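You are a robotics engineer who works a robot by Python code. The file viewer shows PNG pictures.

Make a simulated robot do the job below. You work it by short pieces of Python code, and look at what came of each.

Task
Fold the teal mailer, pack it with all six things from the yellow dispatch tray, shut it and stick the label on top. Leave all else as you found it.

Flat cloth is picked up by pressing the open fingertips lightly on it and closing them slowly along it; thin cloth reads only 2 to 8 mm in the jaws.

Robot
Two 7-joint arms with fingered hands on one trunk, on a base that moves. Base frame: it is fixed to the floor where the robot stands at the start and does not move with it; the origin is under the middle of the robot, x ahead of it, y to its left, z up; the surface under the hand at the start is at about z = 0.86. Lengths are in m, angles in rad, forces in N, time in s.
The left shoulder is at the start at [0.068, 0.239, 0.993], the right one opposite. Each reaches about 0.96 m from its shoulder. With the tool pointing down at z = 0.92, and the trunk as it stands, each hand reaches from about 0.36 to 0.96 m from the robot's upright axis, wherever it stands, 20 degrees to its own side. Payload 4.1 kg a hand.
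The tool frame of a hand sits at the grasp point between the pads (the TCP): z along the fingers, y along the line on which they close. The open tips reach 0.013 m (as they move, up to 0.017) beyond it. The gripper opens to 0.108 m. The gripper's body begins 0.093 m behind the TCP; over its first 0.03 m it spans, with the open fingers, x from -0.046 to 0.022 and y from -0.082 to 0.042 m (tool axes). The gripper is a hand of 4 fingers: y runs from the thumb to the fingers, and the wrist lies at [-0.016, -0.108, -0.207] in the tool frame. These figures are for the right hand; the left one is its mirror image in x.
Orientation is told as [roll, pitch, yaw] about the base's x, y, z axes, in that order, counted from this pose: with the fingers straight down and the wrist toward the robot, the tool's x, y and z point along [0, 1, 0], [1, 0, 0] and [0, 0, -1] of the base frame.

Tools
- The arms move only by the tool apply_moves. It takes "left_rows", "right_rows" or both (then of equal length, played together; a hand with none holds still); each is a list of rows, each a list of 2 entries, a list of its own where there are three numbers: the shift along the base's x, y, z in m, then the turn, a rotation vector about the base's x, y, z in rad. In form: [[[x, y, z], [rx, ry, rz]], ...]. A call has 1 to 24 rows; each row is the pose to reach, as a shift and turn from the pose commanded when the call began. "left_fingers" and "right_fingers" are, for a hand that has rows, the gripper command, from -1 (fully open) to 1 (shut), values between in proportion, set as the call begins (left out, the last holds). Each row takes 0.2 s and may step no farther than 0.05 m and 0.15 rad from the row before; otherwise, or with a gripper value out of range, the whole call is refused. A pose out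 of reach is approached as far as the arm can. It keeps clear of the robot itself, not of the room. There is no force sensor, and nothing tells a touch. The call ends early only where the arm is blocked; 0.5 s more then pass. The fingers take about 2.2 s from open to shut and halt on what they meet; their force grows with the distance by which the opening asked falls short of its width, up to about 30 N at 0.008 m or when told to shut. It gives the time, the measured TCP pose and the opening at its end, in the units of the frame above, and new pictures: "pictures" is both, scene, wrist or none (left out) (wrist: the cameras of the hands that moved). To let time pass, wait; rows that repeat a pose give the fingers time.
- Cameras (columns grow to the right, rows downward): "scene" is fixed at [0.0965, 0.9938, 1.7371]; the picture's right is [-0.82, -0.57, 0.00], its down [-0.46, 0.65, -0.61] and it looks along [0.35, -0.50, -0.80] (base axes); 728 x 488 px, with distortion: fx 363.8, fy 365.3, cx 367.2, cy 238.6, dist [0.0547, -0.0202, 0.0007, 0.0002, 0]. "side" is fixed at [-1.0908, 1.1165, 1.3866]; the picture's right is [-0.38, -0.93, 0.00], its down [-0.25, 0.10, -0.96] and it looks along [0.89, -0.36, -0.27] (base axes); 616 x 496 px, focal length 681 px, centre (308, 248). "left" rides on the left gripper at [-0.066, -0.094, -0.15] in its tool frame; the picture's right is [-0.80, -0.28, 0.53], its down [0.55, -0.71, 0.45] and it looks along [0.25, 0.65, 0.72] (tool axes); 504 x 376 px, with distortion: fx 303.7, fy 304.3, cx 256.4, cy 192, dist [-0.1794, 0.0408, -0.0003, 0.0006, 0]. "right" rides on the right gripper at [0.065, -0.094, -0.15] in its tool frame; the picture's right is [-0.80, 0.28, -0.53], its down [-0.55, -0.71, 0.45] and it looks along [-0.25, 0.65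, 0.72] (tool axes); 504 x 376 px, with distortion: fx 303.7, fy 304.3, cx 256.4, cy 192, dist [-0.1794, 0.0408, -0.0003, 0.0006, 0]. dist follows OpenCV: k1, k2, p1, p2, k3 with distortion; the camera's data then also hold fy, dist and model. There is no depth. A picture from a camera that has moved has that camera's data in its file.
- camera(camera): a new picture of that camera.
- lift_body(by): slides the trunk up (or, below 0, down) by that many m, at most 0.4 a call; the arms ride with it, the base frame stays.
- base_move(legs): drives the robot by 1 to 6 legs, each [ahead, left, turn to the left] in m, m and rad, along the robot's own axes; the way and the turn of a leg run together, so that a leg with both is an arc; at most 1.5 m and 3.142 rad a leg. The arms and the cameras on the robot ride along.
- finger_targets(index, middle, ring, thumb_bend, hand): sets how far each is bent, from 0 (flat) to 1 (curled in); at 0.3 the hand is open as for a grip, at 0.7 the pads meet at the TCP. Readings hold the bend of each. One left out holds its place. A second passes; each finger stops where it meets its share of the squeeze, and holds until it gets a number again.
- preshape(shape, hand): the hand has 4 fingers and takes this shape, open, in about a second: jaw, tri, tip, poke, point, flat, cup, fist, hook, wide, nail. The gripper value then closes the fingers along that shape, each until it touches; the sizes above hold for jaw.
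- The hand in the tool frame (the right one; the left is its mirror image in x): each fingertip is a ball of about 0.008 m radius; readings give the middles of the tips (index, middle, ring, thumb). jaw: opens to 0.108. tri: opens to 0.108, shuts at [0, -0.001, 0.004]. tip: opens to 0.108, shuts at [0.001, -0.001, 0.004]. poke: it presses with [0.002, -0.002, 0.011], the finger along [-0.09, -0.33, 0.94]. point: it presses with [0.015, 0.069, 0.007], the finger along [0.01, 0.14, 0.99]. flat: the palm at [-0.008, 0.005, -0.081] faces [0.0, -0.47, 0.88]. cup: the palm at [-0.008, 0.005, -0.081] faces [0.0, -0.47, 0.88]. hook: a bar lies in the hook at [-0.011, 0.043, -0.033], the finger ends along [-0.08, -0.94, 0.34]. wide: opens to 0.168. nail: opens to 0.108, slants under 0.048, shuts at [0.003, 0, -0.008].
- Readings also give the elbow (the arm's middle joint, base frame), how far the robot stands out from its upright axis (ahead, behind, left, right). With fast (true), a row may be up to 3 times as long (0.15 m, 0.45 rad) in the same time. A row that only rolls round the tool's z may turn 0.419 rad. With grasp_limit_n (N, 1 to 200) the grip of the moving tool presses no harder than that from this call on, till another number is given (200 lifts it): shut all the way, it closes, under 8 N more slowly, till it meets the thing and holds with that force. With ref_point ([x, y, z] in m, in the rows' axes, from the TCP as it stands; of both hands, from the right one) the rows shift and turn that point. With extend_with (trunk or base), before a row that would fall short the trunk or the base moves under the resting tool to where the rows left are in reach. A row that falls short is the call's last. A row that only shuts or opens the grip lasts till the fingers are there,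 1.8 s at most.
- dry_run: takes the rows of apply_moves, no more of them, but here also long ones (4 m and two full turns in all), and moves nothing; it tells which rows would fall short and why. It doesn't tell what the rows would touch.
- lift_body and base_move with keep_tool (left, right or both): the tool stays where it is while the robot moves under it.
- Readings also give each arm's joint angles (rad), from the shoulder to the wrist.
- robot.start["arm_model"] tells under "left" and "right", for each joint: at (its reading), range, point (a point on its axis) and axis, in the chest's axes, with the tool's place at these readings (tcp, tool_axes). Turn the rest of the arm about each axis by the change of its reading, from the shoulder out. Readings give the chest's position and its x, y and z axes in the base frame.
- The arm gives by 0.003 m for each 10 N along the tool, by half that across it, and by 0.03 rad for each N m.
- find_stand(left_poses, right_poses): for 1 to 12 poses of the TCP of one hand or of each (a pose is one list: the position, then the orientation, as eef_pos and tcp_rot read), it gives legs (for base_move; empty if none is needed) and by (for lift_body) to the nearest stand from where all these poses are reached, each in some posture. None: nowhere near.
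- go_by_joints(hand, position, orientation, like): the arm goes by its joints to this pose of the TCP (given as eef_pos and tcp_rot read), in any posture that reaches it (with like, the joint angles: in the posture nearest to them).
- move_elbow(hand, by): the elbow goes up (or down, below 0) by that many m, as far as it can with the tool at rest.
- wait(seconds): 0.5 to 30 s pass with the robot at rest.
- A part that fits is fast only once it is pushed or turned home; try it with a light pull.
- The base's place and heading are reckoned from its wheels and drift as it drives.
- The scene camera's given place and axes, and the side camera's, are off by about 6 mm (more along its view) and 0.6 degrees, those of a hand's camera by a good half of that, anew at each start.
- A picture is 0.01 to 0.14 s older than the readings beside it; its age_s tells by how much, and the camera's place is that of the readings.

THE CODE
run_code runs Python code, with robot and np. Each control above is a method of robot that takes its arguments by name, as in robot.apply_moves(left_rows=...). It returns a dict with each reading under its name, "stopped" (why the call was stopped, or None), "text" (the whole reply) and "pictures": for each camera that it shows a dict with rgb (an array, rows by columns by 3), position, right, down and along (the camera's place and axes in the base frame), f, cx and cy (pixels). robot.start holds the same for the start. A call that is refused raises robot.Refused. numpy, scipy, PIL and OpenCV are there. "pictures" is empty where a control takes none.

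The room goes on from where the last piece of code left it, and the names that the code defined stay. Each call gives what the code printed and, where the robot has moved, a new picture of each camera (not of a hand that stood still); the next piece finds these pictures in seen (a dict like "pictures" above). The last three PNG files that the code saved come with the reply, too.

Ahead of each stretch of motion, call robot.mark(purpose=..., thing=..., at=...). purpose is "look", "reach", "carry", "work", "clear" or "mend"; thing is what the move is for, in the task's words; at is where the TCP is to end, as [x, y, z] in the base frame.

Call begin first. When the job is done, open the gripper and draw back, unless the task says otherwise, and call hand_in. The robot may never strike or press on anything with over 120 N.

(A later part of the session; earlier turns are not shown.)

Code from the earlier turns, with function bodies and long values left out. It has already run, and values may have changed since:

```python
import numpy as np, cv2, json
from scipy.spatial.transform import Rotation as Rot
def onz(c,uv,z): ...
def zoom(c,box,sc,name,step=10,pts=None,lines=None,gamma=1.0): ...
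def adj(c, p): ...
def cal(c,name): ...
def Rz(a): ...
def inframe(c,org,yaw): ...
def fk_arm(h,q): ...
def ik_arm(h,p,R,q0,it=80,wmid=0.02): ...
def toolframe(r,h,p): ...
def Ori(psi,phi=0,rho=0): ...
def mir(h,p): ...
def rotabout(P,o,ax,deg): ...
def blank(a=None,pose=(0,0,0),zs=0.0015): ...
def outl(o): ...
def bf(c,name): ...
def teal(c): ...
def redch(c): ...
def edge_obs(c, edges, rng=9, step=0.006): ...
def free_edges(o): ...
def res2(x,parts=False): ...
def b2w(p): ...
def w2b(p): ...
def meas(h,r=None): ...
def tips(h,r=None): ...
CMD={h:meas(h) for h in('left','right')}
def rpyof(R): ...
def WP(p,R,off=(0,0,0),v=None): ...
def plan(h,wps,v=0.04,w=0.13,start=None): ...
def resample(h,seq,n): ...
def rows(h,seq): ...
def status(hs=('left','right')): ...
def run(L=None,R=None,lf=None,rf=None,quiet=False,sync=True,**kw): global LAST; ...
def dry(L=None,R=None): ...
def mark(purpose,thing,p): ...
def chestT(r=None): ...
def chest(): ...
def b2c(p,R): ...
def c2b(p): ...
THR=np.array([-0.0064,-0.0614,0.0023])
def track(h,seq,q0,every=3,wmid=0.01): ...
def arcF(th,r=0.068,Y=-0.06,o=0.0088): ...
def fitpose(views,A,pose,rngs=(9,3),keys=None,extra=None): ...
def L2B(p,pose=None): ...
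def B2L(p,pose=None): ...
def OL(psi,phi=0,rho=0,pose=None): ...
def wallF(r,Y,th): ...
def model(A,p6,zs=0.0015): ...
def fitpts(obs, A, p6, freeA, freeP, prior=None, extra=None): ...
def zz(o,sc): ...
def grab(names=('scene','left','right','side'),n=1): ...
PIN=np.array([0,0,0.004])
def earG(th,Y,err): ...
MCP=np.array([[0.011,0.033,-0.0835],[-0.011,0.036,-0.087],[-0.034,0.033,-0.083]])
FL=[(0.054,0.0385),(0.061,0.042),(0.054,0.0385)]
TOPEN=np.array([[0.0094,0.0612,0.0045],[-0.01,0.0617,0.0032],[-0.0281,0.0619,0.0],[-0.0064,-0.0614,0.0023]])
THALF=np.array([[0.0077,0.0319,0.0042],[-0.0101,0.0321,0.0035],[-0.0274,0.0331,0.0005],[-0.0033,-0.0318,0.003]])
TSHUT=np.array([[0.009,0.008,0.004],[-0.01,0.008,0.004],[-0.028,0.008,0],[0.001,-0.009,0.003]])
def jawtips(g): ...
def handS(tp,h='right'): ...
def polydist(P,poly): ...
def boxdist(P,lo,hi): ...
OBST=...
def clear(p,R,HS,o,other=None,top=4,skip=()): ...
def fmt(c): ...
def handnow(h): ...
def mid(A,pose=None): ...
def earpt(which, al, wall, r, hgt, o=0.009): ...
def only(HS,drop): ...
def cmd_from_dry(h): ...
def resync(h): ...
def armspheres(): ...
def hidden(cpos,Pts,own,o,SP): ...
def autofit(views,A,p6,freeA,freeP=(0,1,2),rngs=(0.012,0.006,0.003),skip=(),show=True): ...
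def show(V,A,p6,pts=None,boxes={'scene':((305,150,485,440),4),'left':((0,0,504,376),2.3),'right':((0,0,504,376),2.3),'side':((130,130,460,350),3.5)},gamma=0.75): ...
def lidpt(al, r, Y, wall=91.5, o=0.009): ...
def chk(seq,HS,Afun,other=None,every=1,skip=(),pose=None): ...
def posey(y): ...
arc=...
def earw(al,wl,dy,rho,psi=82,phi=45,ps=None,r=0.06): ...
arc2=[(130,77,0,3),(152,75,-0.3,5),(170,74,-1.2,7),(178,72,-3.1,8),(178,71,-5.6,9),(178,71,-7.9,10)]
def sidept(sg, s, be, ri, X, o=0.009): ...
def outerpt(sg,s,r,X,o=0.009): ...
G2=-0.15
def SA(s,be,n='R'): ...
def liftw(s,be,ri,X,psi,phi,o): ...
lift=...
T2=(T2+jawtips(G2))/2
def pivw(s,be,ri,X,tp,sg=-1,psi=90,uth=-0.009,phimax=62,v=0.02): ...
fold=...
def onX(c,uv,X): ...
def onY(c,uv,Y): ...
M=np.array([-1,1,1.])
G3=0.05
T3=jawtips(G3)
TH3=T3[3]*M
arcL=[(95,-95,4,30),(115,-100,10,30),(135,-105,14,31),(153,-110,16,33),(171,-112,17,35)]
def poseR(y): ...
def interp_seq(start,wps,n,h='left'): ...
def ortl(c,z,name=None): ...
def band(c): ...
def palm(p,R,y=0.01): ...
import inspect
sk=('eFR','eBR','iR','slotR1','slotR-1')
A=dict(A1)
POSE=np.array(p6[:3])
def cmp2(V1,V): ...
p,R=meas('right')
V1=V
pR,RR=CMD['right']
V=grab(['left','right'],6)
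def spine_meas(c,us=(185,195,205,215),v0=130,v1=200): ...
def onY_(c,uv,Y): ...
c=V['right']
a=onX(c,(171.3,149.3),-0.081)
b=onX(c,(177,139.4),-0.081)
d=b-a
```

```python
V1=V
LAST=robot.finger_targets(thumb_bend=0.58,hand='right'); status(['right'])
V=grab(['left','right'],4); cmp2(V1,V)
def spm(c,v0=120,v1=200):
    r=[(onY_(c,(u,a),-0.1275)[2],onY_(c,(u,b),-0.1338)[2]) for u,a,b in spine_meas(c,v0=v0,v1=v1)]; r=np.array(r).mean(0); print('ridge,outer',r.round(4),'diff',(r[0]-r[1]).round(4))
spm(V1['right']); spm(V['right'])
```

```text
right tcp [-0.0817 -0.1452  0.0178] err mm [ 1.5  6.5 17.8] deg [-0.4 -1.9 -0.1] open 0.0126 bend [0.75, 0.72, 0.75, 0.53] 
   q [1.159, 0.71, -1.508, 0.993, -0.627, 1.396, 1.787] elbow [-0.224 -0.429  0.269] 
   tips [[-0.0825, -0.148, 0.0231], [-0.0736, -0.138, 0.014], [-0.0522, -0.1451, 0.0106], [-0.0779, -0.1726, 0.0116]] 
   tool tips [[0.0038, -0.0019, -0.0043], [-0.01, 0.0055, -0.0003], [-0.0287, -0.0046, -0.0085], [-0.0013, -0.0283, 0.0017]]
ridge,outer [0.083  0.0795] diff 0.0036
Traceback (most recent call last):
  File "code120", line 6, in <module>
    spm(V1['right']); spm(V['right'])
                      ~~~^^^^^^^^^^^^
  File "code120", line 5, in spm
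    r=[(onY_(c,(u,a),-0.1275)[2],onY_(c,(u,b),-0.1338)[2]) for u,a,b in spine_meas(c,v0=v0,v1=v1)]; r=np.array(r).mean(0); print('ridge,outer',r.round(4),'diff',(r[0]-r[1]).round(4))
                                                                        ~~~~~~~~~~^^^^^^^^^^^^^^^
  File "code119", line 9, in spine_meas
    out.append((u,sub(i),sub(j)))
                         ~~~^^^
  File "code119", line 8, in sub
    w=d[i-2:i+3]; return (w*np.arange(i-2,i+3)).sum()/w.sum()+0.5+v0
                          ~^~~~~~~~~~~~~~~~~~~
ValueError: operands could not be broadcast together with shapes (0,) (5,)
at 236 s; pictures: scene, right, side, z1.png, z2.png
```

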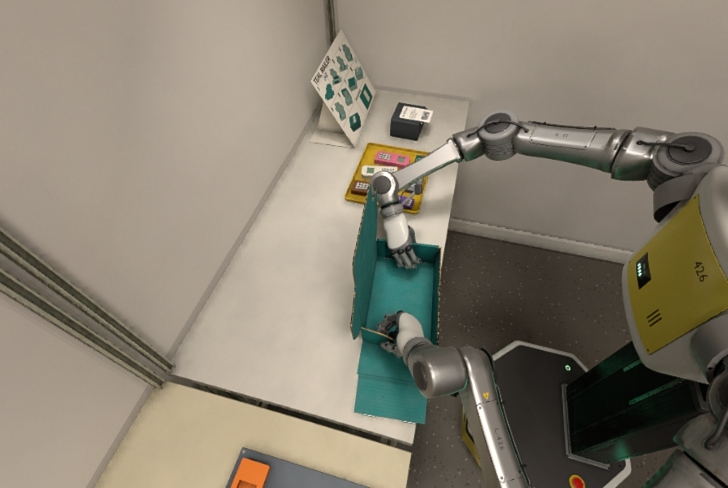

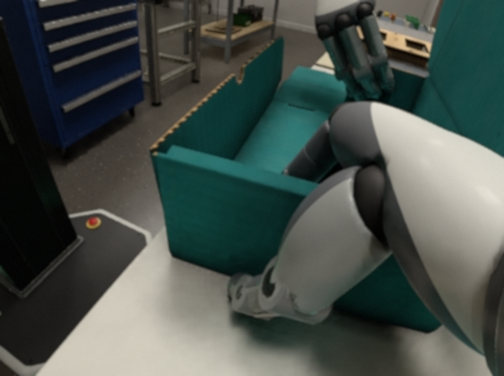

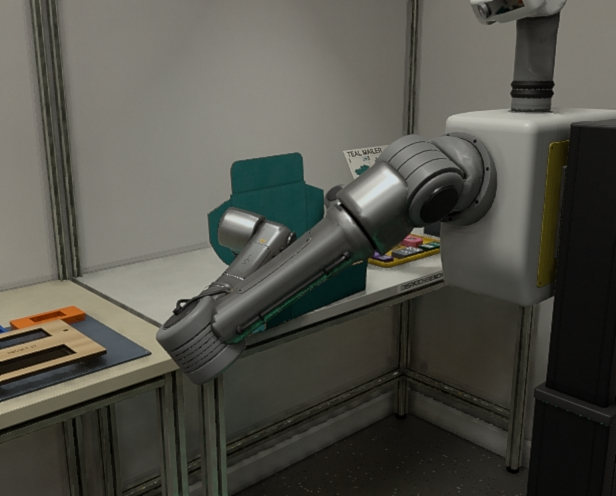

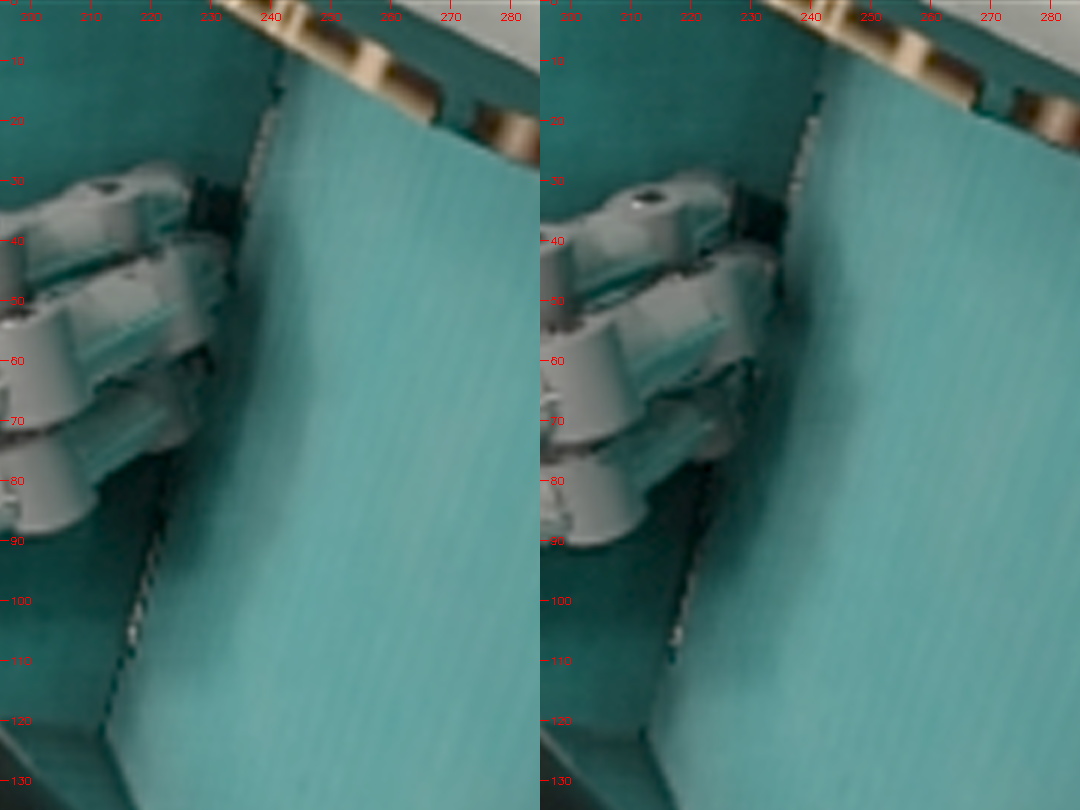

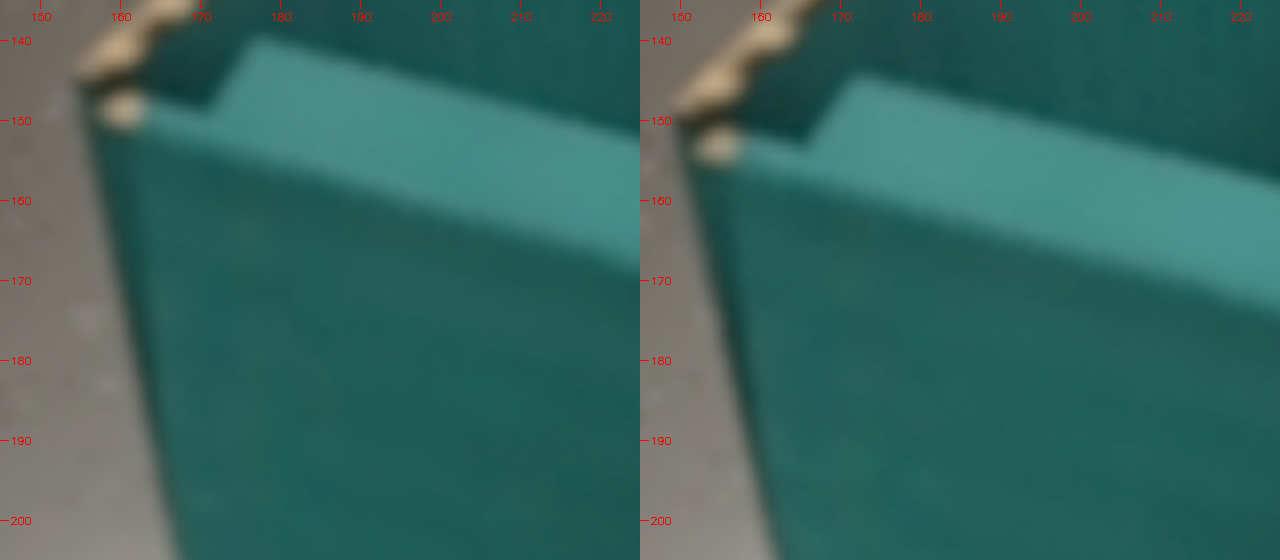

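```python
spm(V['right'],135,190)
c=V['right']; a=onX(c,(165.7,153.8),-0.081); b=onX(c,(172,143.9),-0.081); d=b-a; print(a,b,np.hypot(d[1],d[2]).round(4),np.degrees(np.arctan2(d[2],d[1])).round(1))
eyv=L2B(np.array([0,1.,0]))-L2B(np.zeros(3)); exv=L2B(np.array([1.,0,0]))-L2B(np.zeros(3))
pm_,Rm_=meas('right'); pR,RR=CMD['right']
piv=L2B(np.array([0.04,-0.1275,0.082])); off=Rm_.T@(piv-pm_); print(off)
for d in (0,6,9,12):
    Rn_=Rot.from_rotvec(eyv*np.radians(d)).as_matrix()@Rm_; pn_=piv-Rn_@off
    print(d,[B2L(pn_+Rn_@t).round(4) for t in jawtips(0.3)],B2L(pn_+Rn_@np.array([-0.016,-0.108,-0.207])).round(3))
Rn_=Rot.from_rotvec(eyv*np.radians(9)).as_matrix()@RR
s=plan('right',[WP(pR+RR@off,Rn_,off)],w=0.045)
print(len(s)); dry(R=s)
```

```text
ridge,outer [0.0817 0.0785] diff 0.0032
[-0.081  -0.1307  0.0777] [-0.081  -0.1244  0.0796] 0.0065 16.9
[-0.0349 -0.0034 -0.0944]
0 [array([-0.0463, -0.0902,  0.0219]), array([-0.0303, -0.0885,  0.0137]), array([-0.0135, -0.0865,  0.0082]), array([-0.0355, -0.1422,  0.0102])] [ 0.081 -0.246  0.173]
6 [array([-0.0521, -0.0902,  0.0313]), array([-0.037 , -0.0885,  0.0214]), array([-0.0209, -0.0865,  0.0142]), array([-0.0426, -0.1422,  0.0185])] [ 0.09  -0.246  0.168]
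9 [array([-0.0546, -0.0902,  0.0361]), array([-0.0401, -0.0885,  0.0255]), array([-0.0244, -0.0865,  0.0175]), array([-0.0459, -0.1422,  0.0229])] [ 0.095 -0.246  0.166]
12 [array([-0.0569, -0.0902,  0.0412]), array([-0.0429, -0.0885,  0.0298]), array([-0.0277, -0.0865,  0.0209]), array([-0.0488, -0.1422,  0.0275])] [ 0.099 -0.246  0.163]
4
every row is in reach
right fingertips at the last pose, as now bent (base frame): [[0.309, 0.431, 0.878], [0.312, 0.442, 0.868], [0.333, 0.443, 0.861], [0.32, 0.409, 0.866]]
at 236 s; pictures: scene, side
```

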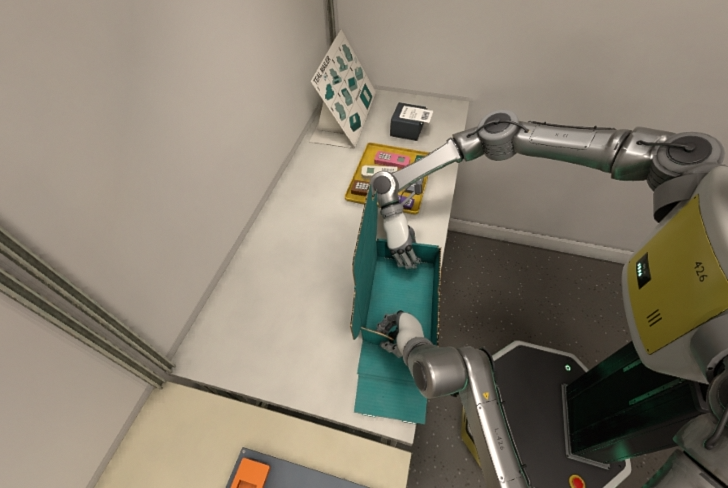

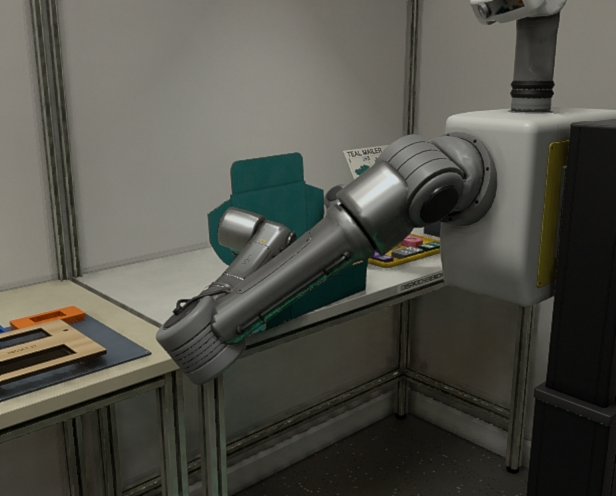

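```python
V1=V
Rn_=Rot.from_rotvec(eyv*np.radians(11)).as_matrix()@RR
s=plan('right',[WP(pR+RR@off,Rn_,off)],w=0.05)
run(R=s,rf=0.3)
V=grab(['left','right'],4); cmp2(V1,V)
print([B2L(t).round(4) for t in tips('right')])
zoom(V['right'],(100,80,300,300),4.5,'/tmp/z3.png',gamma=0.7)
```

```text
t 237.1
right tcp [-0.0886 -0.1501  0.0281] err mm [ 4.8  2.6 11.9] deg [ 0.1 -4.8  0.9] open 0.0317 bend [0.66, 0.64, 0.69, 0.55] 
   q [1.166, 0.665, -1.532, 0.904, -0.572, 1.529, 1.829] elbow [-0.223 -0.412  0.264] 
   tips [[-0.0948, -0.1346, 0.0315], [-0.0849, -0.1308, 0.0219], [-0.0663, -0.1323, 0.0156], [-0.0857, -0.1788, 0.0199]] 
   tool tips [[0.004, 0.0165, 0.0018], [-0.0102, 0.0176, 0.0035], [-0.0281, 0.013, -0.0031], [-0.0018, -0.0297, 0.0033]]
[array([-0.0486, -0.1044,  0.0315]), array([-0.0384, -0.1016,  0.0219]), array([-0.0201, -0.105 ,  0.0156]), array([-0.0442, -0.1493,  0.0199])]
at 237 s; pictures: scene, right, side, z1.png, z2.png, z3.png
```

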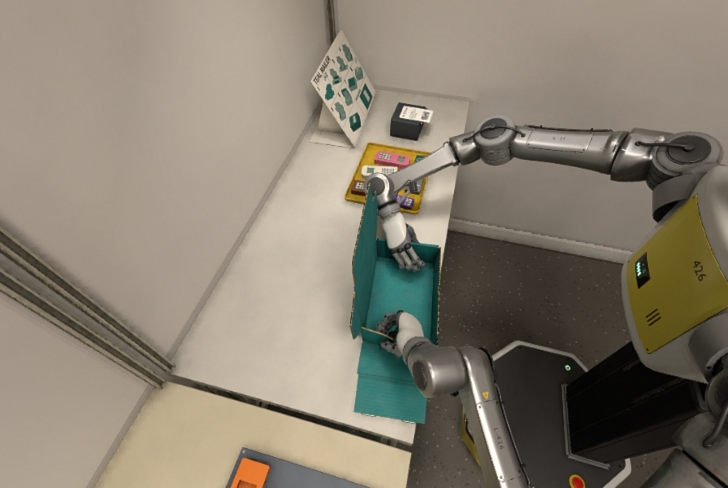

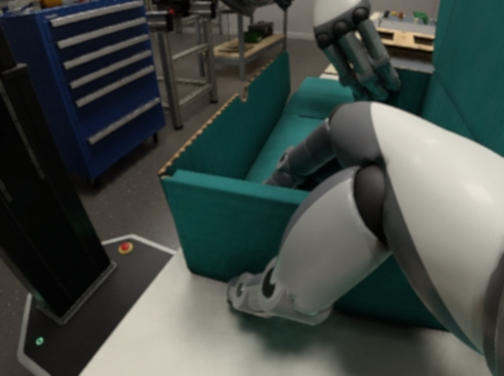

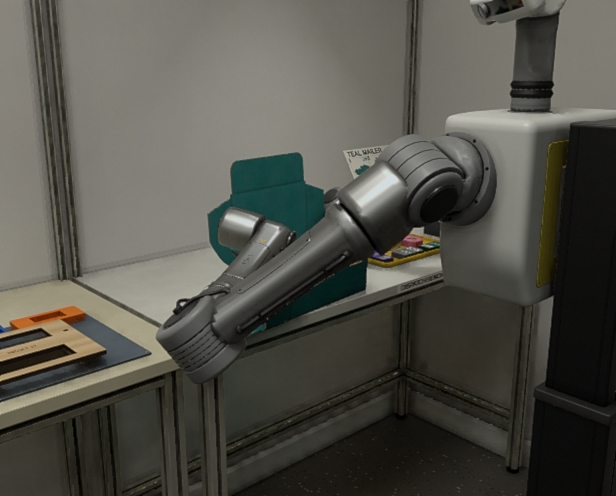

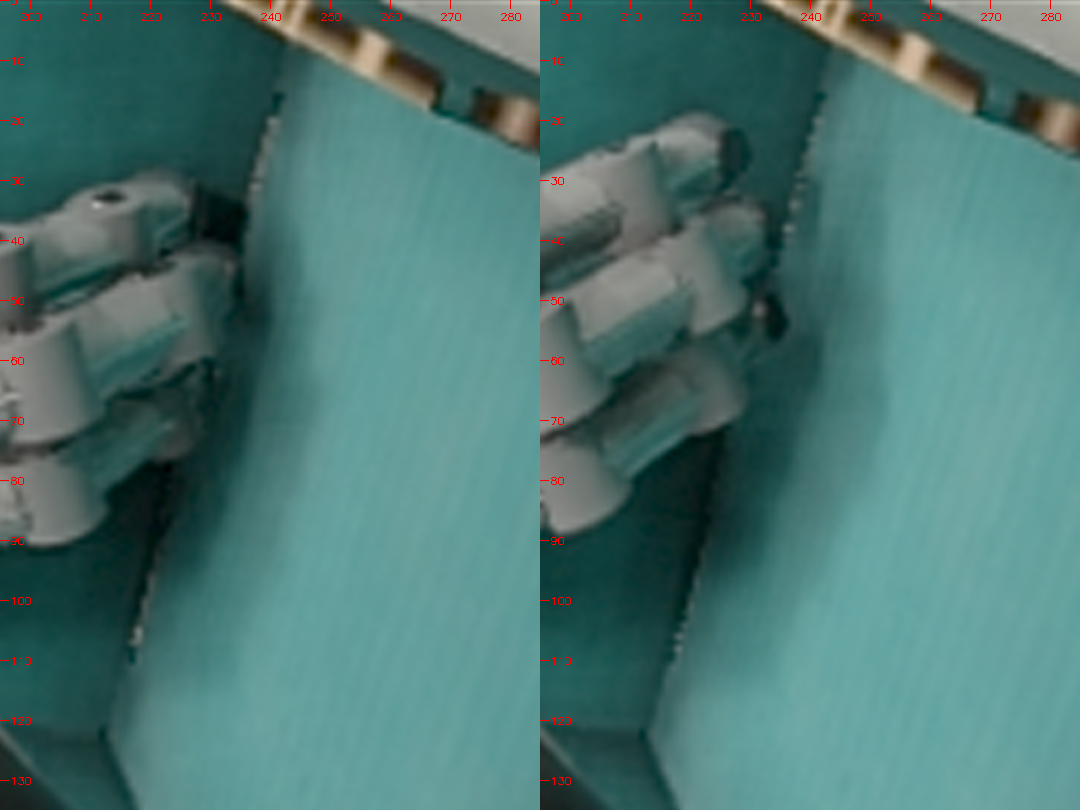

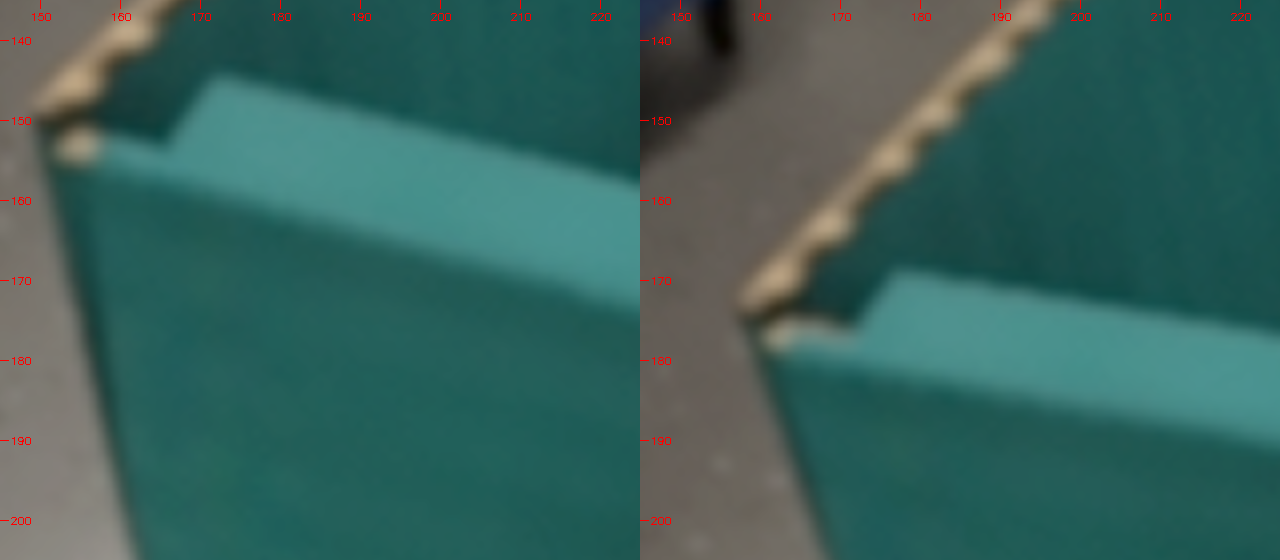

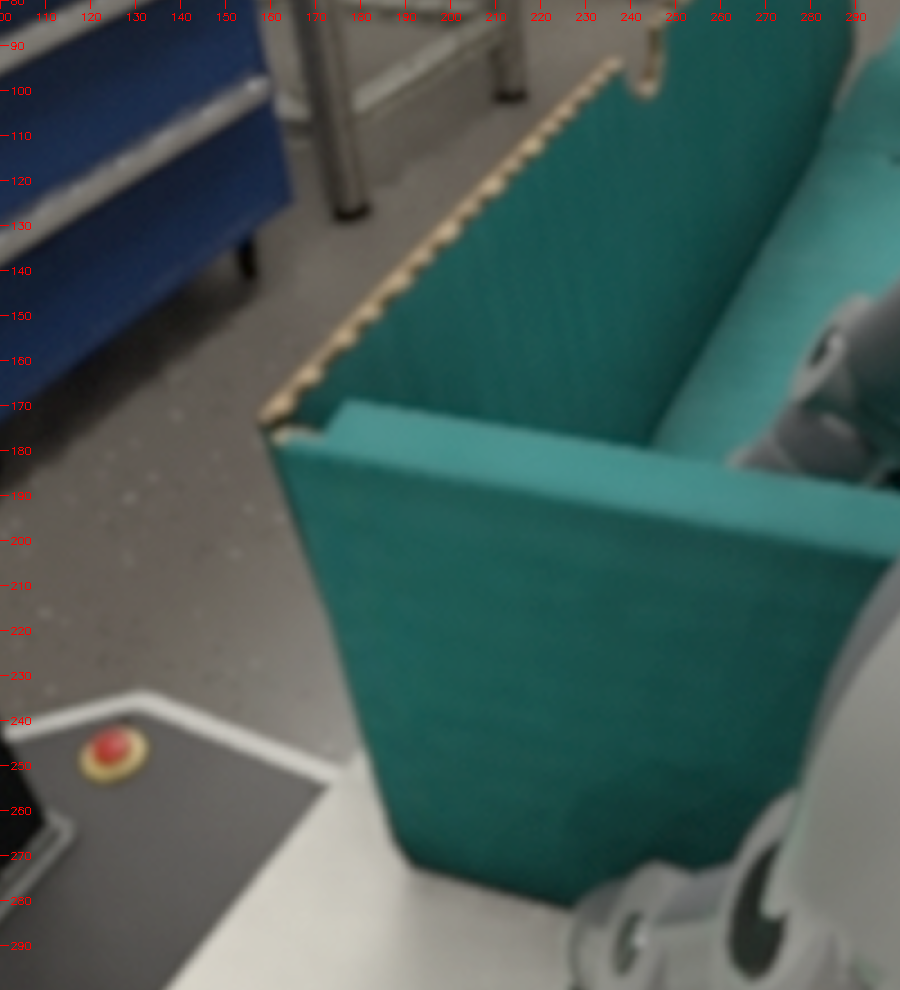

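```python
print(THR,PIN,M,TOPEN,THALF,TSHUT,MCP,FL,OBST,sep='\n'); print(lift); print(fold); print(G2,T2,G3,T3,TH3); print(arcL)
V=grab(['scene','side','left','right'],3)
A1,p6=autofit([V['scene'],V['side'],V['left'],V['right']],dict(A,sR=90,s1R=85,s2R=95),POSE,['F','B','eBL'],skip=sk,rngs=(0.008,0.005,0.003))
```

```text
[-0.0064 -0.0614  0.0023]
[0.    0.    0.004]
[-1.  1.  1.]
[[ 0.0094  0.0612  0.0045]
 [-0.01    0.0617  0.0032]
 [-0.0281  0.0619  0.    ]
 [-0.0064 -0.0614  0.0023]]
[[ 0.0077  0.0319  0.0042]
 [-0.0101  0.0321  0.0035]
 [-0.0274  0.0331  0.0005]
 [-0.0033 -0.0318  0.003 ]]
[[ 0.009  0.008  0.004]
 [-0.01   0.008  0.004]
 [-0.028  0.008  0.   ]
 [ 0.001 -0.009  0.003]]
[[ 0.011   0.033  -0.0835]
 [-0.011   0.036  -0.087 ]
 [-0.034   0.033  -0.083 ]]
[(0.054, 0.0385), (0.061, 0.042), (0.054, 0.0385)]
{'table': ([-0.1495, -1.2, -0.026], [0.45, 0.301, 0]), 'tray': ([-0.05, -0.63, 0], [0.2, -0.325, 0.027]), 'disp': ([0.02, -0.83, 0], [0.13, -0.7, 0.076]), 'nb': ([-0.15, 0.317, -0.03], [0.45, 1.2, -0.004]), 'nbobj': ([-0.11, 0.45, 0], [0.25, 1.2, 0.04])}
[(0, 0, 0.048, -0.066, 40, 88, 0.022), (10, 4, 0.05, -0.063, 42, 85, 0.012), (22, 11, 0.052, -0.058, 48, 80, 0.009), (35, 19, 0.054, -0.05, 57, 74, 0.009), (50, 28, 0.055, -0.04, 68, 68, 0.009), (62, 45, 0.055, -0.03, 79, 63, 0.009)]
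[(64, 25, 0.052, -0.034, 78, 64), (77, 40, 0.054, -0.027, 86, 60), (86, 55, 0.055, -0.023, 90, 58), (90, 72, 0.055, -0.022, 90, 58), (90.5, 90, 0.055, -0.022, 90, 58), (90.5, 102, 0.056, -0.022, 90, 58)]
-0.15 [[ 0.0087  0.0385  0.0039]
 [-0.0101  0.0388  0.004 ]
 [-0.0281  0.0389  0.0006]
 [-0.0041 -0.039   0.0031]] 0.05 [[ 0.0078  0.0332  0.0042]
 [-0.0101  0.0334  0.0035]
 [-0.0274  0.0344  0.0005]
 [-0.0034 -0.0331  0.003 ]] [ 0.0034 -0.0331  0.003 ]
[(95, -95, 4, 30), (115, -100, 10, 30), (135, -105, 14, 31), (153, -110, 16, 33), (171, -112, 17, 35)]
{'F': 88.4, 'eBL': 78.0, 'B': 87.4, 'eBR': 90.0, 'lid': 0.0, 'eFR': 91.0, 'sR': 90.0, 's1R': 85.0, 's2R': 95.0, 'sL': 0.0} [-0.0582 -0.027   6.5827  0.      0.      0.    ] med 0.25 {'F': 55, 'tuck': 73, 'wL': 43, 'eBL': 21, 'eFL': 6, 'iL': 30, 'sL': 29, 'slotL-1': 8, 'wR': 23, 'sR': 14}
at 237 s; pictures: none, as the robot has not moved
```

```python
A=dict(A1); POSE=np.array(p6[:3])
print(arc); print(arc2); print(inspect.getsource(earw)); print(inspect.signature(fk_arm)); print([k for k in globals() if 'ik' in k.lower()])
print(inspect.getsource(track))
pivB=L2B(np.array([0.04,-0.1275,0]))
def rotpose(pose,c,d):
    q=rotabout(np.array([pose[0],pose[1],0]),c,[0,0,1],d); return np.array([q[0],q[1],pose[2]+d])
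PN=rotpose(POSE,pivB,2.5); print(PN)
def l2b(p,pose): return Rz(np.radians(pose[2]))@np.array(p,float)+[pose[0],pose[1],0]
print(l2b([-0.066,0.265,0],PN),l2b([-0.078,0.293,0],PN),l2b([0.078,0.293,0],PN),l2b([-0.0842,0.1325,0],PN))
print(LAST['left_joint angles'],[j['range'] for j in robot.start['arm_model']['left']['joints']] if 'joints' in robot.start['arm_model']['left'] else robot.start['arm_model']['left'].keys())
```

```text
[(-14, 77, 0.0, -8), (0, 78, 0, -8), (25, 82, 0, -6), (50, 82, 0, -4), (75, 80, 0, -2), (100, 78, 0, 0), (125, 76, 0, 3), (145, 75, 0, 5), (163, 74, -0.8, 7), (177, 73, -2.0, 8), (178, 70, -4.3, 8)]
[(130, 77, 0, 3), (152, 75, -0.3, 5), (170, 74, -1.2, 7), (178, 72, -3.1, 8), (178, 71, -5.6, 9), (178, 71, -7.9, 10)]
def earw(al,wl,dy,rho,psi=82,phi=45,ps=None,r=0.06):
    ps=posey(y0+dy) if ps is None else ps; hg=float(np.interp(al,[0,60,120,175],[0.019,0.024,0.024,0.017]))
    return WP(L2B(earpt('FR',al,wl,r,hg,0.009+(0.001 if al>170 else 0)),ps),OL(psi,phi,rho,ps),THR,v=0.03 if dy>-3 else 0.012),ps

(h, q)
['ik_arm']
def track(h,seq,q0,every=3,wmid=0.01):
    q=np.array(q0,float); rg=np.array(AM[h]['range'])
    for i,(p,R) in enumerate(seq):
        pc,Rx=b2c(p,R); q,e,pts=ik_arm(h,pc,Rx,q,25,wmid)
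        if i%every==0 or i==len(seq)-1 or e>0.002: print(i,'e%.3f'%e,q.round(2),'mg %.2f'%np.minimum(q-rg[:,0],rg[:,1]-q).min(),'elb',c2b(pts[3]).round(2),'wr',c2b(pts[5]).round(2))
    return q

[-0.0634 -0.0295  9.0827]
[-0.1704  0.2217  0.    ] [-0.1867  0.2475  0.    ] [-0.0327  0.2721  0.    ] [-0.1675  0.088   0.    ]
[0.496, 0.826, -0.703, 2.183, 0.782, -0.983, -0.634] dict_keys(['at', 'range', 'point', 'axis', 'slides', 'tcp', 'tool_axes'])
at 237 s; pictures: none, as the robot has not moved
```

```python
pL,RL=CMD['left']
cre=L2B(np.array([0.0842+0.002,0.1295,0]))
def rotP(p,R,c,d):
    return rotabout(p,c,[0,0,1],d),Rz(np.radians(d))@R
seq=[]
for k in range(1,5):
    p,R=rotP(pL,RL,cre,13*k/4); p,R=rotP(p,R,pivB,2.6*k/4); seq.append((p,R))
mark('work','teal mailer: back-left ear',seq[-1][0])
dry(L=seq)
run(L=seq)
V=grab(['scene','side','left','right'],3)
A1,p6=autofit([V['scene'],V['side'],V['left'],V['right']],dict(A,eBL=90),PN,['F','B','eBL'],skip=sk,rngs=(0.012,0.006,0.003))
status(['right']); show(V,A1,p6)
```

```text
every row is in reach
left fingertips at the last pose, as now bent (base frame): [[0.256, 0.677, 0.89], [0.269, 0.685, 0.902], [0.278, 0.691, 0.915], [0.252, 0.691, 0.895]]
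t 238.5
left tcp [-0.0557  0.0984  0.0408] err mm [-1.9  0.5  2.3] deg [-0.1  0.1 -0.1] open 0.0019 bend [0.71, 0.71, 0.71, 0.68] 
   q [0.447, 0.66, -0.721, 2.222, 0.41, -1.194, -0.337] elbow [-0.393  0.411  0.089] 
   tips [[-0.0598, 0.0928, 0.0329], [-0.0431, 0.0966, 0.0442], [-0.0329, 0.0997, 0.0566], [-0.0577, 0.1079, 0.0385]] 
   tool tips [[-0.0092, 0.0041, 0.003], [0.0113, 0.0054, 0.0041], [0.0272, 0.0055, 0.0006], [-0.0006, -0.0097, 0.0024]]
{'F': 86.4, 'eBL': 89.3, 'B': 87.5, 'eBR': 90.0, 'lid': 0.0, 'eFR': 91.0, 'sR': 90.0, 's1R': 85.0, 's2R': 95.0, 'sL': 0.0} [-0.0616 -0.031   9.3156  0.      0.      0.    ] med 0.26 {'F': 57, 'tuck': 72, 'wL': 49, 'eBL': 26, 'eFL': 13, 'iL': 47, 'sL': 19, 'slotL1': 4, 'slotL-1': 4, 'wR': 46, 'sR': 9}
right tcp [-0.0874 -0.1483  0.0262] err mm [ 6.   4.4 10. ] deg [ 0.3 -4.8  0.8] open 0.0387 bend [0.56, 0.56, 0.56, 0.55] 
   q [1.166, 0.665, -1.532, 0.904, -0.572, 1.529, 1.829] elbow [-0.218 -0.412  0.264] 
   tips [[-0.099, -0.1241, 0.0321], [-0.0851, -0.1212, 0.0207], [-0.0687, -0.1159, 0.0134], [-0.0842, -0.1754, 0.0189]] 
   tool tips [[0.008, 0.026, 0.0037], [-0.0101, 0.0255, 0.0042], [-0.0283, 0.0276, 0.0001], [-0.0018, -0.0281, 0.0024]]
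at 238 s; pictures: scene, right, left, side, a.png, b.png, c.png
```

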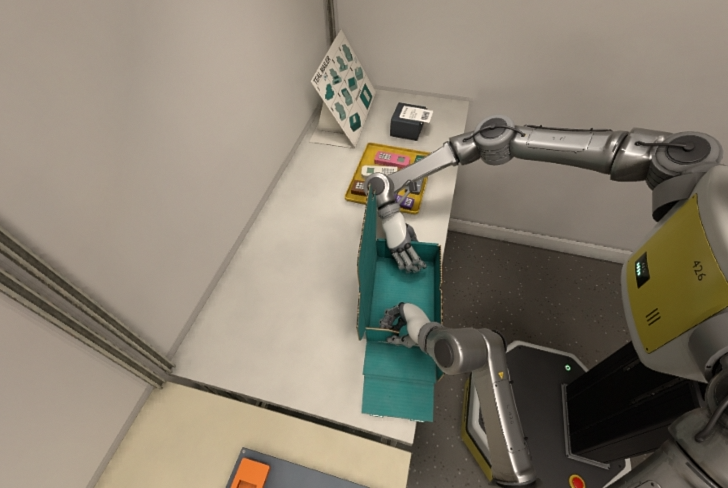

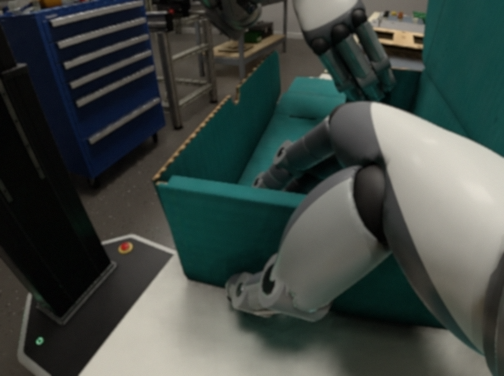

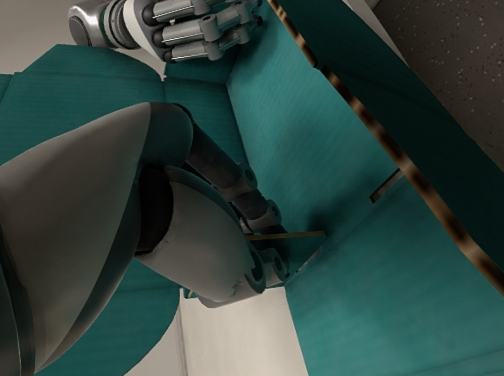

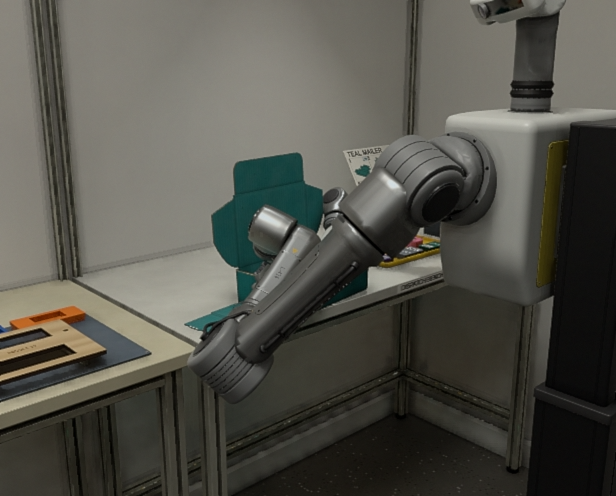

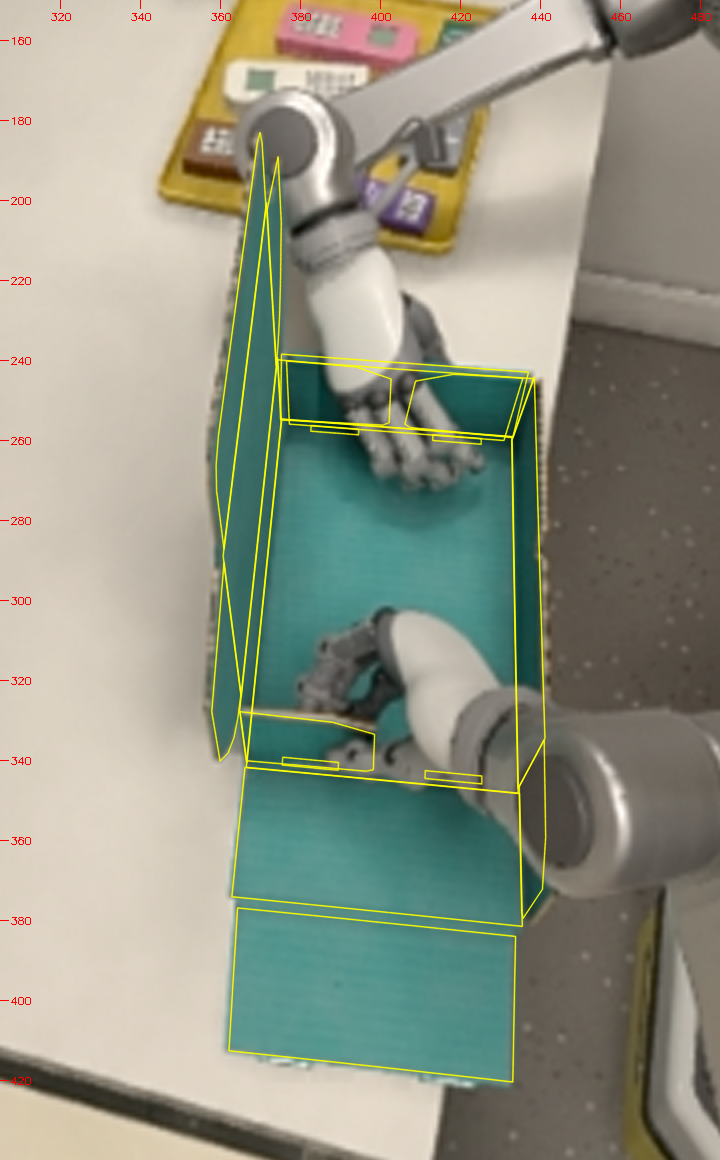

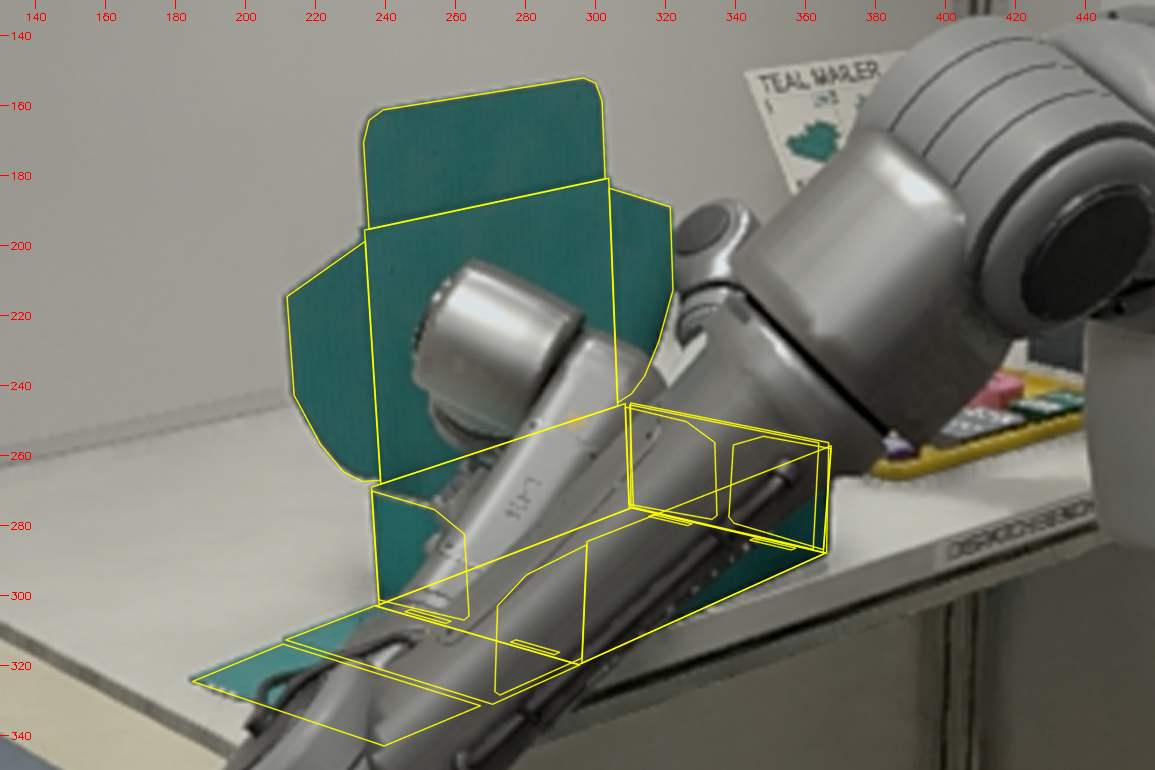

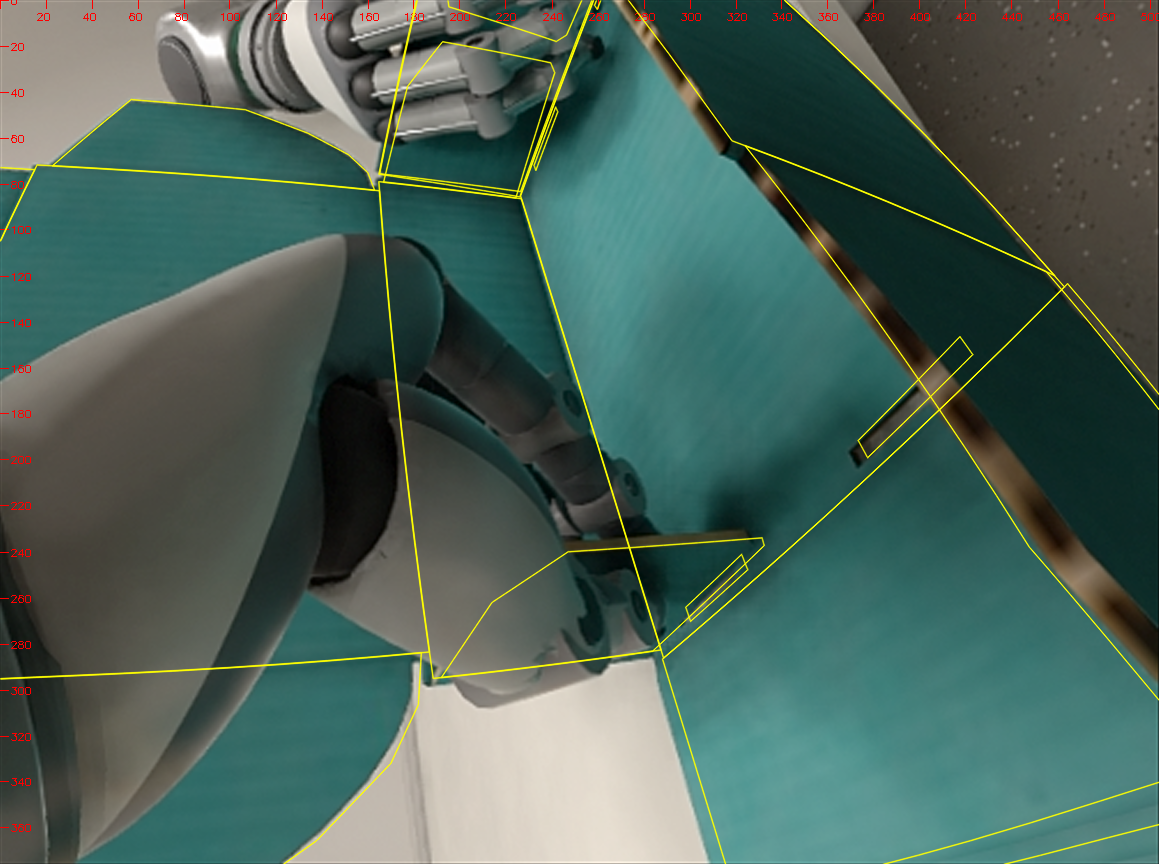

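```python
A=dict(A1); POSE=np.array(p6[:3])
THL=THR*M; HL=handS(TOPEN,'left')
def earwL(al,wl,rho,psi=-82,phi=45,r=0.06,o=0.009,v=0.03):
    hg=float(np.interp(al,[0,60,120,175],[0.019,0.024,0.024,0.019]))
    return WP(L2B(earpt('FL',al,wl,r,hg,o)),OL(psi,phi,rho),THL,v=v)
pL,RL=CMD['left']
print('thumb open now',B2L(pL+RL@THL))
app=[WP(L2B(np.array([0.005,0.185,0.060])),OL(-82,10,27),THL,v=0.02),
     WP(L2B(np.array([-0.04,0.22,0.058])),OL(-82,32,17),THL,v=0.035),
     WP(L2B(np.array([-0.085,0.232,0.04])),OL(-82,43,10),THL,v=0.035),
     WP(L2B(np.array([-0.108,0.215,0.026])),OL(-82,45,8),THL,v=0.03)]
arcFL=[(-10,87,8),(0,87,8),(25,88,6),(50,88,4),(75,88,2),(100,88,0),(125,87,-3),(145,86,-5),(163,85.5,-7),(174,85,-9)]
sa=plan('left',app); sb=plan('left',[earwL(*a) for a in arcFL],start=sa[-1])
oth=handnow('right')
HLh=handS(jawtips(0.3),'left')
chk(sa[:3],HLh,dict(A,eFL=0),oth); chk(sa,HL,dict(A,eFL=0),oth)
print(len(sb))
for a in arcFL:
    p,R,off,_=earwL(*a); print(a,fmt(clear(p-R@off,R,HL,mid(dict(A,eFL=max(0,a[0]),F=a[1],eBL=86)),oth,top=6)))
q=track('left',sa+sb,LAST['left_joint angles'],every=2)
dry(L=sa+sb)
```

```text
thumb open now [0.0262 0.1876 0.0408]
0 [-0.065  0.095  0.054] eBL/thP:12 B/ringT:34 lid/ringT:35 base/idxT:39 wL/ringT:40
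1 [-0.075  0.093  0.07 ] eBL/thT:11 lid/ringT:44 B/ringT:45 wL/ringT:47 eFL/thB:54
2 [-0.088  0.1    0.075] eBL/ringT:18 eFL/thB:49 lid/ringT:56 wL/ringT:57 sL/thT:57
0 [-0.065  0.095  0.054] B/ringT:29 lid/ringT:30 eBL/thP:39 sL/thT:41 base/idxT:41
1 [-0.075  0.093  0.07 ] lid/ringT:40 B/ringT:41 eBL/thP:44 sL/thT:50 table/thT:52
2 [-0.088  0.1    0.075] eFL/thB:47 eBL/ringT:48 sL/thT:50 table/thT:52 lid/ringT:52
3 [-0.102  0.109  0.081] eFL/thB:43 eBL/ringT:46 sL/thT:49 table/thT:51 iL/thT:51
4 [-0.115  0.118  0.086] eFL/thP:39 sL/thT:49 iL/thT:49 eBL/ringT:50 table/thT:51
5 [-0.128  0.128  0.091] eFL/thP:33 iL/thT:48 sL/thT:49 table/thT:50 F/idxT:54
6 [-0.152  0.134  0.087] eFL/thP:18 F/idxT:39 iL/thT:40 sL/thT:42 table/thT:42
7 [-0.176  0.14   0.083] eFL/thT:15 iL/thT:31 F/idxT:34 sL/thT:36 table/thT:44
8 [-0.187  0.131  0.077] eFL/thT:9 iL/thT:27 sL/thT:28 F/idxT:29 table/thT:47
9 [-0.197  0.121  0.07 ] eFL/thT:14 sL/thT:26 F/midT:26 iL/thT:28 table/thT:51
10
(-10, 87, 8) eFL/thT:11 sL/thT:18 F/midT:18 iL/thT:33 table/thT:41 base/thT:52
(0, 87, 8) eFL/thT:0 sL/thT:12 F/idxT:17 iL/thT:27 table/thT:33 base/thT:52
(25, 88, 6) eFL/thT:0 sL/thT:13 table/thT:16 F/idxT:24 iL/thT:28 base/thT:51
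(50, 88, 4) eFL/thT:0 sL/thT:16 table/thT:17 iL/thD:40 base/thT:40 F/idxT:41
(75, 88, 2) eFL/thT:0 sL/thT:17 table/thT:19 base/thT:25 eBL/thT:32 F/thP:50
(100, 88, 0) eFL/thT:0 base/thT:17 sL/thT:18 table/thT:19 eBL/thT:23 F/thB:40
(125, 87, -3) eFL/thT:0 base/thT:18 table/thT:19 F/thB:29 sL/thT:31 eBL/thP:36
(145, 86, -5) eFL/thT:0 base/thT:16 table/thT:17 F/thB:19 sL/thD:43 eBL/thB:51
(163, 85.5, -7) eFL/thB:-0 F/thB:7 base/thT:13 table/thT:15 sL/thP:50 eBL/palm:57
(174, 85, -9) eFL/thB:-4 F/thB:-2 base/thT:12 table/thT:13 sL/thP:52 hand/ringT:56
0 e0.000 [ 0.44  0.69 -0.66  2.25  0.54 -1.16 -0.3 ] mg 0.26 elb [-0.4   0.42  0.09] wr [-0.19  0.18  0.23]
2 e0.000 [ 0.36  0.77 -0.54  2.32  0.76 -1.02 -0.28] mg 0.20 elb [-0.43  0.45  0.1 ] wr [-0.2   0.23  0.23]
4 e0.000 [ 0.23  0.87 -0.42  2.35  1.   -0.79 -0.36] mg 0.16 elb [-0.48  0.49  0.11] wr [-0.22  0.28  0.22]
6 e0.000 [ 0.09  0.99 -0.34  2.36  1.41 -0.54 -0.6 ] mg 0.15 elb [-0.53  0.52  0.14] wr [-0.25  0.33  0.18]
8 e0.000 [-0.01  1.   -0.27  2.35  1.76 -0.51 -0.89] mg 0.16 elb [-0.56  0.52  0.14] wr [-0.27  0.34  0.15]
10 e0.000 [ 0.04  0.94 -0.4   2.36  1.61 -0.46 -0.8 ] mg 0.16 elb [-0.54  0.51  0.12] wr [-0.27  0.3   0.13]
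12 e0.000 [ 0.13  0.92 -0.37  2.24  1.76 -0.55 -0.87] mg 0.27 elb [-0.51  0.5   0.12] wr [-0.22  0.31  0.14]
14 e0.000 [ 0.29  0.84 -0.41  2.1   1.79 -0.63 -0.84] mg 0.41 elb [-0.45  0.48  0.11] wr [-0.17  0.29  0.14]
16 e0.000 [ 0.39  0.75 -0.5   2.06  1.74 -0.65 -0.75] mg 0.46 elb [-0.42  0.45  0.1 ] wr [-0.14  0.24  0.14]
18 e0.000 [ 0.39  0.71 -0.55  2.08  1.7  -0.66 -0.69] mg 0.43 elb [-0.41  0.43  0.09] wr [-0.15  0.21  0.14]
19 e0.000 [ 0.39  0.71 -0.55  2.09  1.71 -0.67 -0.69] mg 0.43 elb [-0.42  0.43  0.09] wr [-0.16  0.21  0.13]
every row is in reach
left fingertips at the last pose, as now bent (base frame): [[0.213, 0.541, 0.928], [0.231, 0.55, 0.926], [0.244, 0.56, 0.928], [0.213, 0.553, 0.917]]
at 238 s; pictures: scene, side
```

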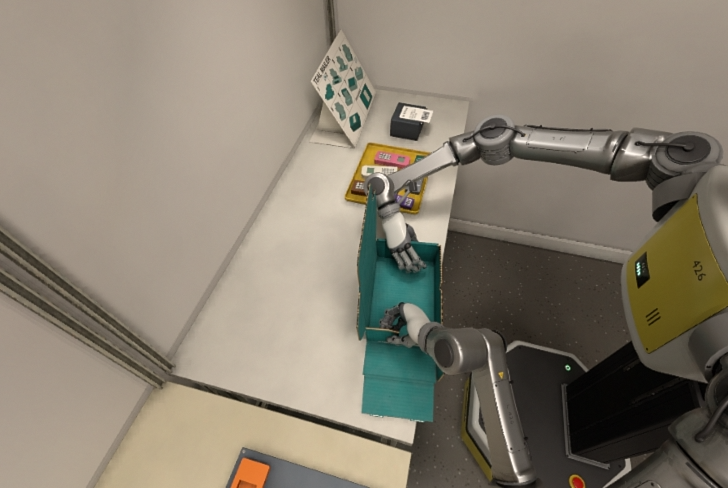

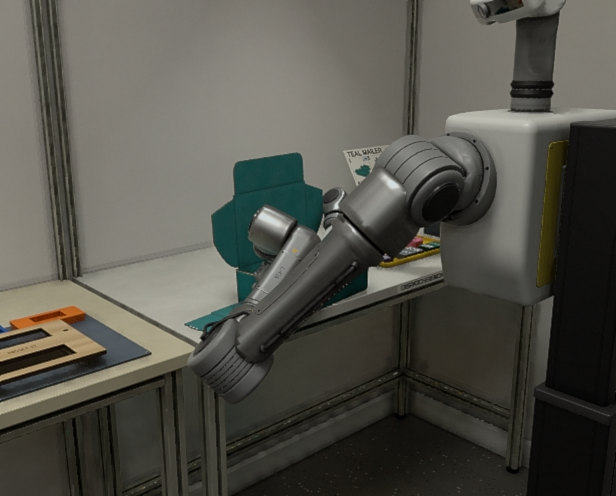

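```python
app=[WP(L2B(np.array([0.018,0.187,0.048])),OL(-81,3,29),THL,v=0.006),
     WP(L2B(np.array([0.0,0.192,0.060])),OL(-82,12,26),THL,v=0.022),
     WP(L2B(np.array([-0.04,0.224,0.058])),OL(-82,32,17),THL,v=0.035),
     WP(L2B(np.array([-0.085,0.236,0.04])),OL(-82,43,10),THL,v=0.03),
     WP(L2B(np.array([-0.110,0.217,0.026])),OL(-82,45,8),THL,v=0.03)]
arcFL=[(-10,87,8),(0,87,8),(25,88,6),(50,88,4),(75,88,2),(100,88,-1),(125,87.5,-4),(145,87,-8),(163,86.5,-11)]
sa=plan('left',app); sb=plan('left',[earwL(*a) for a in arcFL],start=sa[-1])
mark('reach','teal mailer: front-left ear',sb[0][0])
print(len(sa),len(sb))
ok=run(L=sa+sb[:1],lf=-1,grasp_limit_n=200,quiet=True)
print(LAST['left_opening'])
if ok:
    mark('work','teal mailer: front-left ear',sb[-1][0])
    run(L=sb[1:])
V=grab(['scene','side','left','right'],3)
A1,p6=autofit([V['scene'],V['side'],V['left'],V['right']],dict(A,eBL=86,eFL=163),POSE,['F','B','eBL','eFL'],skip=sk,rngs=(0.012,0.006,0.003))
show({k:V[k] for k in ('scene','left','right')},A1,p6)
```

```text
11 10
0.1053
t 244.3
left tcp [-0.1274 -0.007   0.0688] err mm [-1.8  0.7  0.5] deg [-0.2 -0.4 -0. ] open 0.1078 bend [0.3, 0.3, 0.3, 0.29] 
   q [0.38, 0.667, -0.487, 2.04, 1.77, -0.764, -0.728] elbow [-0.413  0.42   0.086] 
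   tips [[-0.1238, -0.0521, 0.1101], [-0.1048, -0.0496, 0.1083], [-0.0878, -0.0448, 0.1095], [-0.1333, 0.0331, 0.0233]] 
   tool tips [[-0.0091, 0.0604, 0.0041], [0.0101, 0.0614, 0.0041], [0.0274, 0.0625, 0.0003], [0.0067, -0.0605, 0.0023]]
{'F': 87.5, 'eBL': 84.7, 'B': 85.5, 'eBR': 90.0, 'lid': 0.0, 'eFR': 91.0, 'sR': 90.0, 's1R': 85.0, 's2R': 95.0, 'sL': 0.0, 'eFL': 162.2} [-0.0584 -0.0324  7.3903  0.      0.      0.    ] med 0.33 {'F': 38, 'tuck': 85, 'wL': 37, 'eBL': 22, 'eFL': 1, 'iL': 16, 'sL': 9, 'wR': 38, 'sR': 12}
at 244 s; pictures: scene, left, side, a.png, b.png, c.png
```

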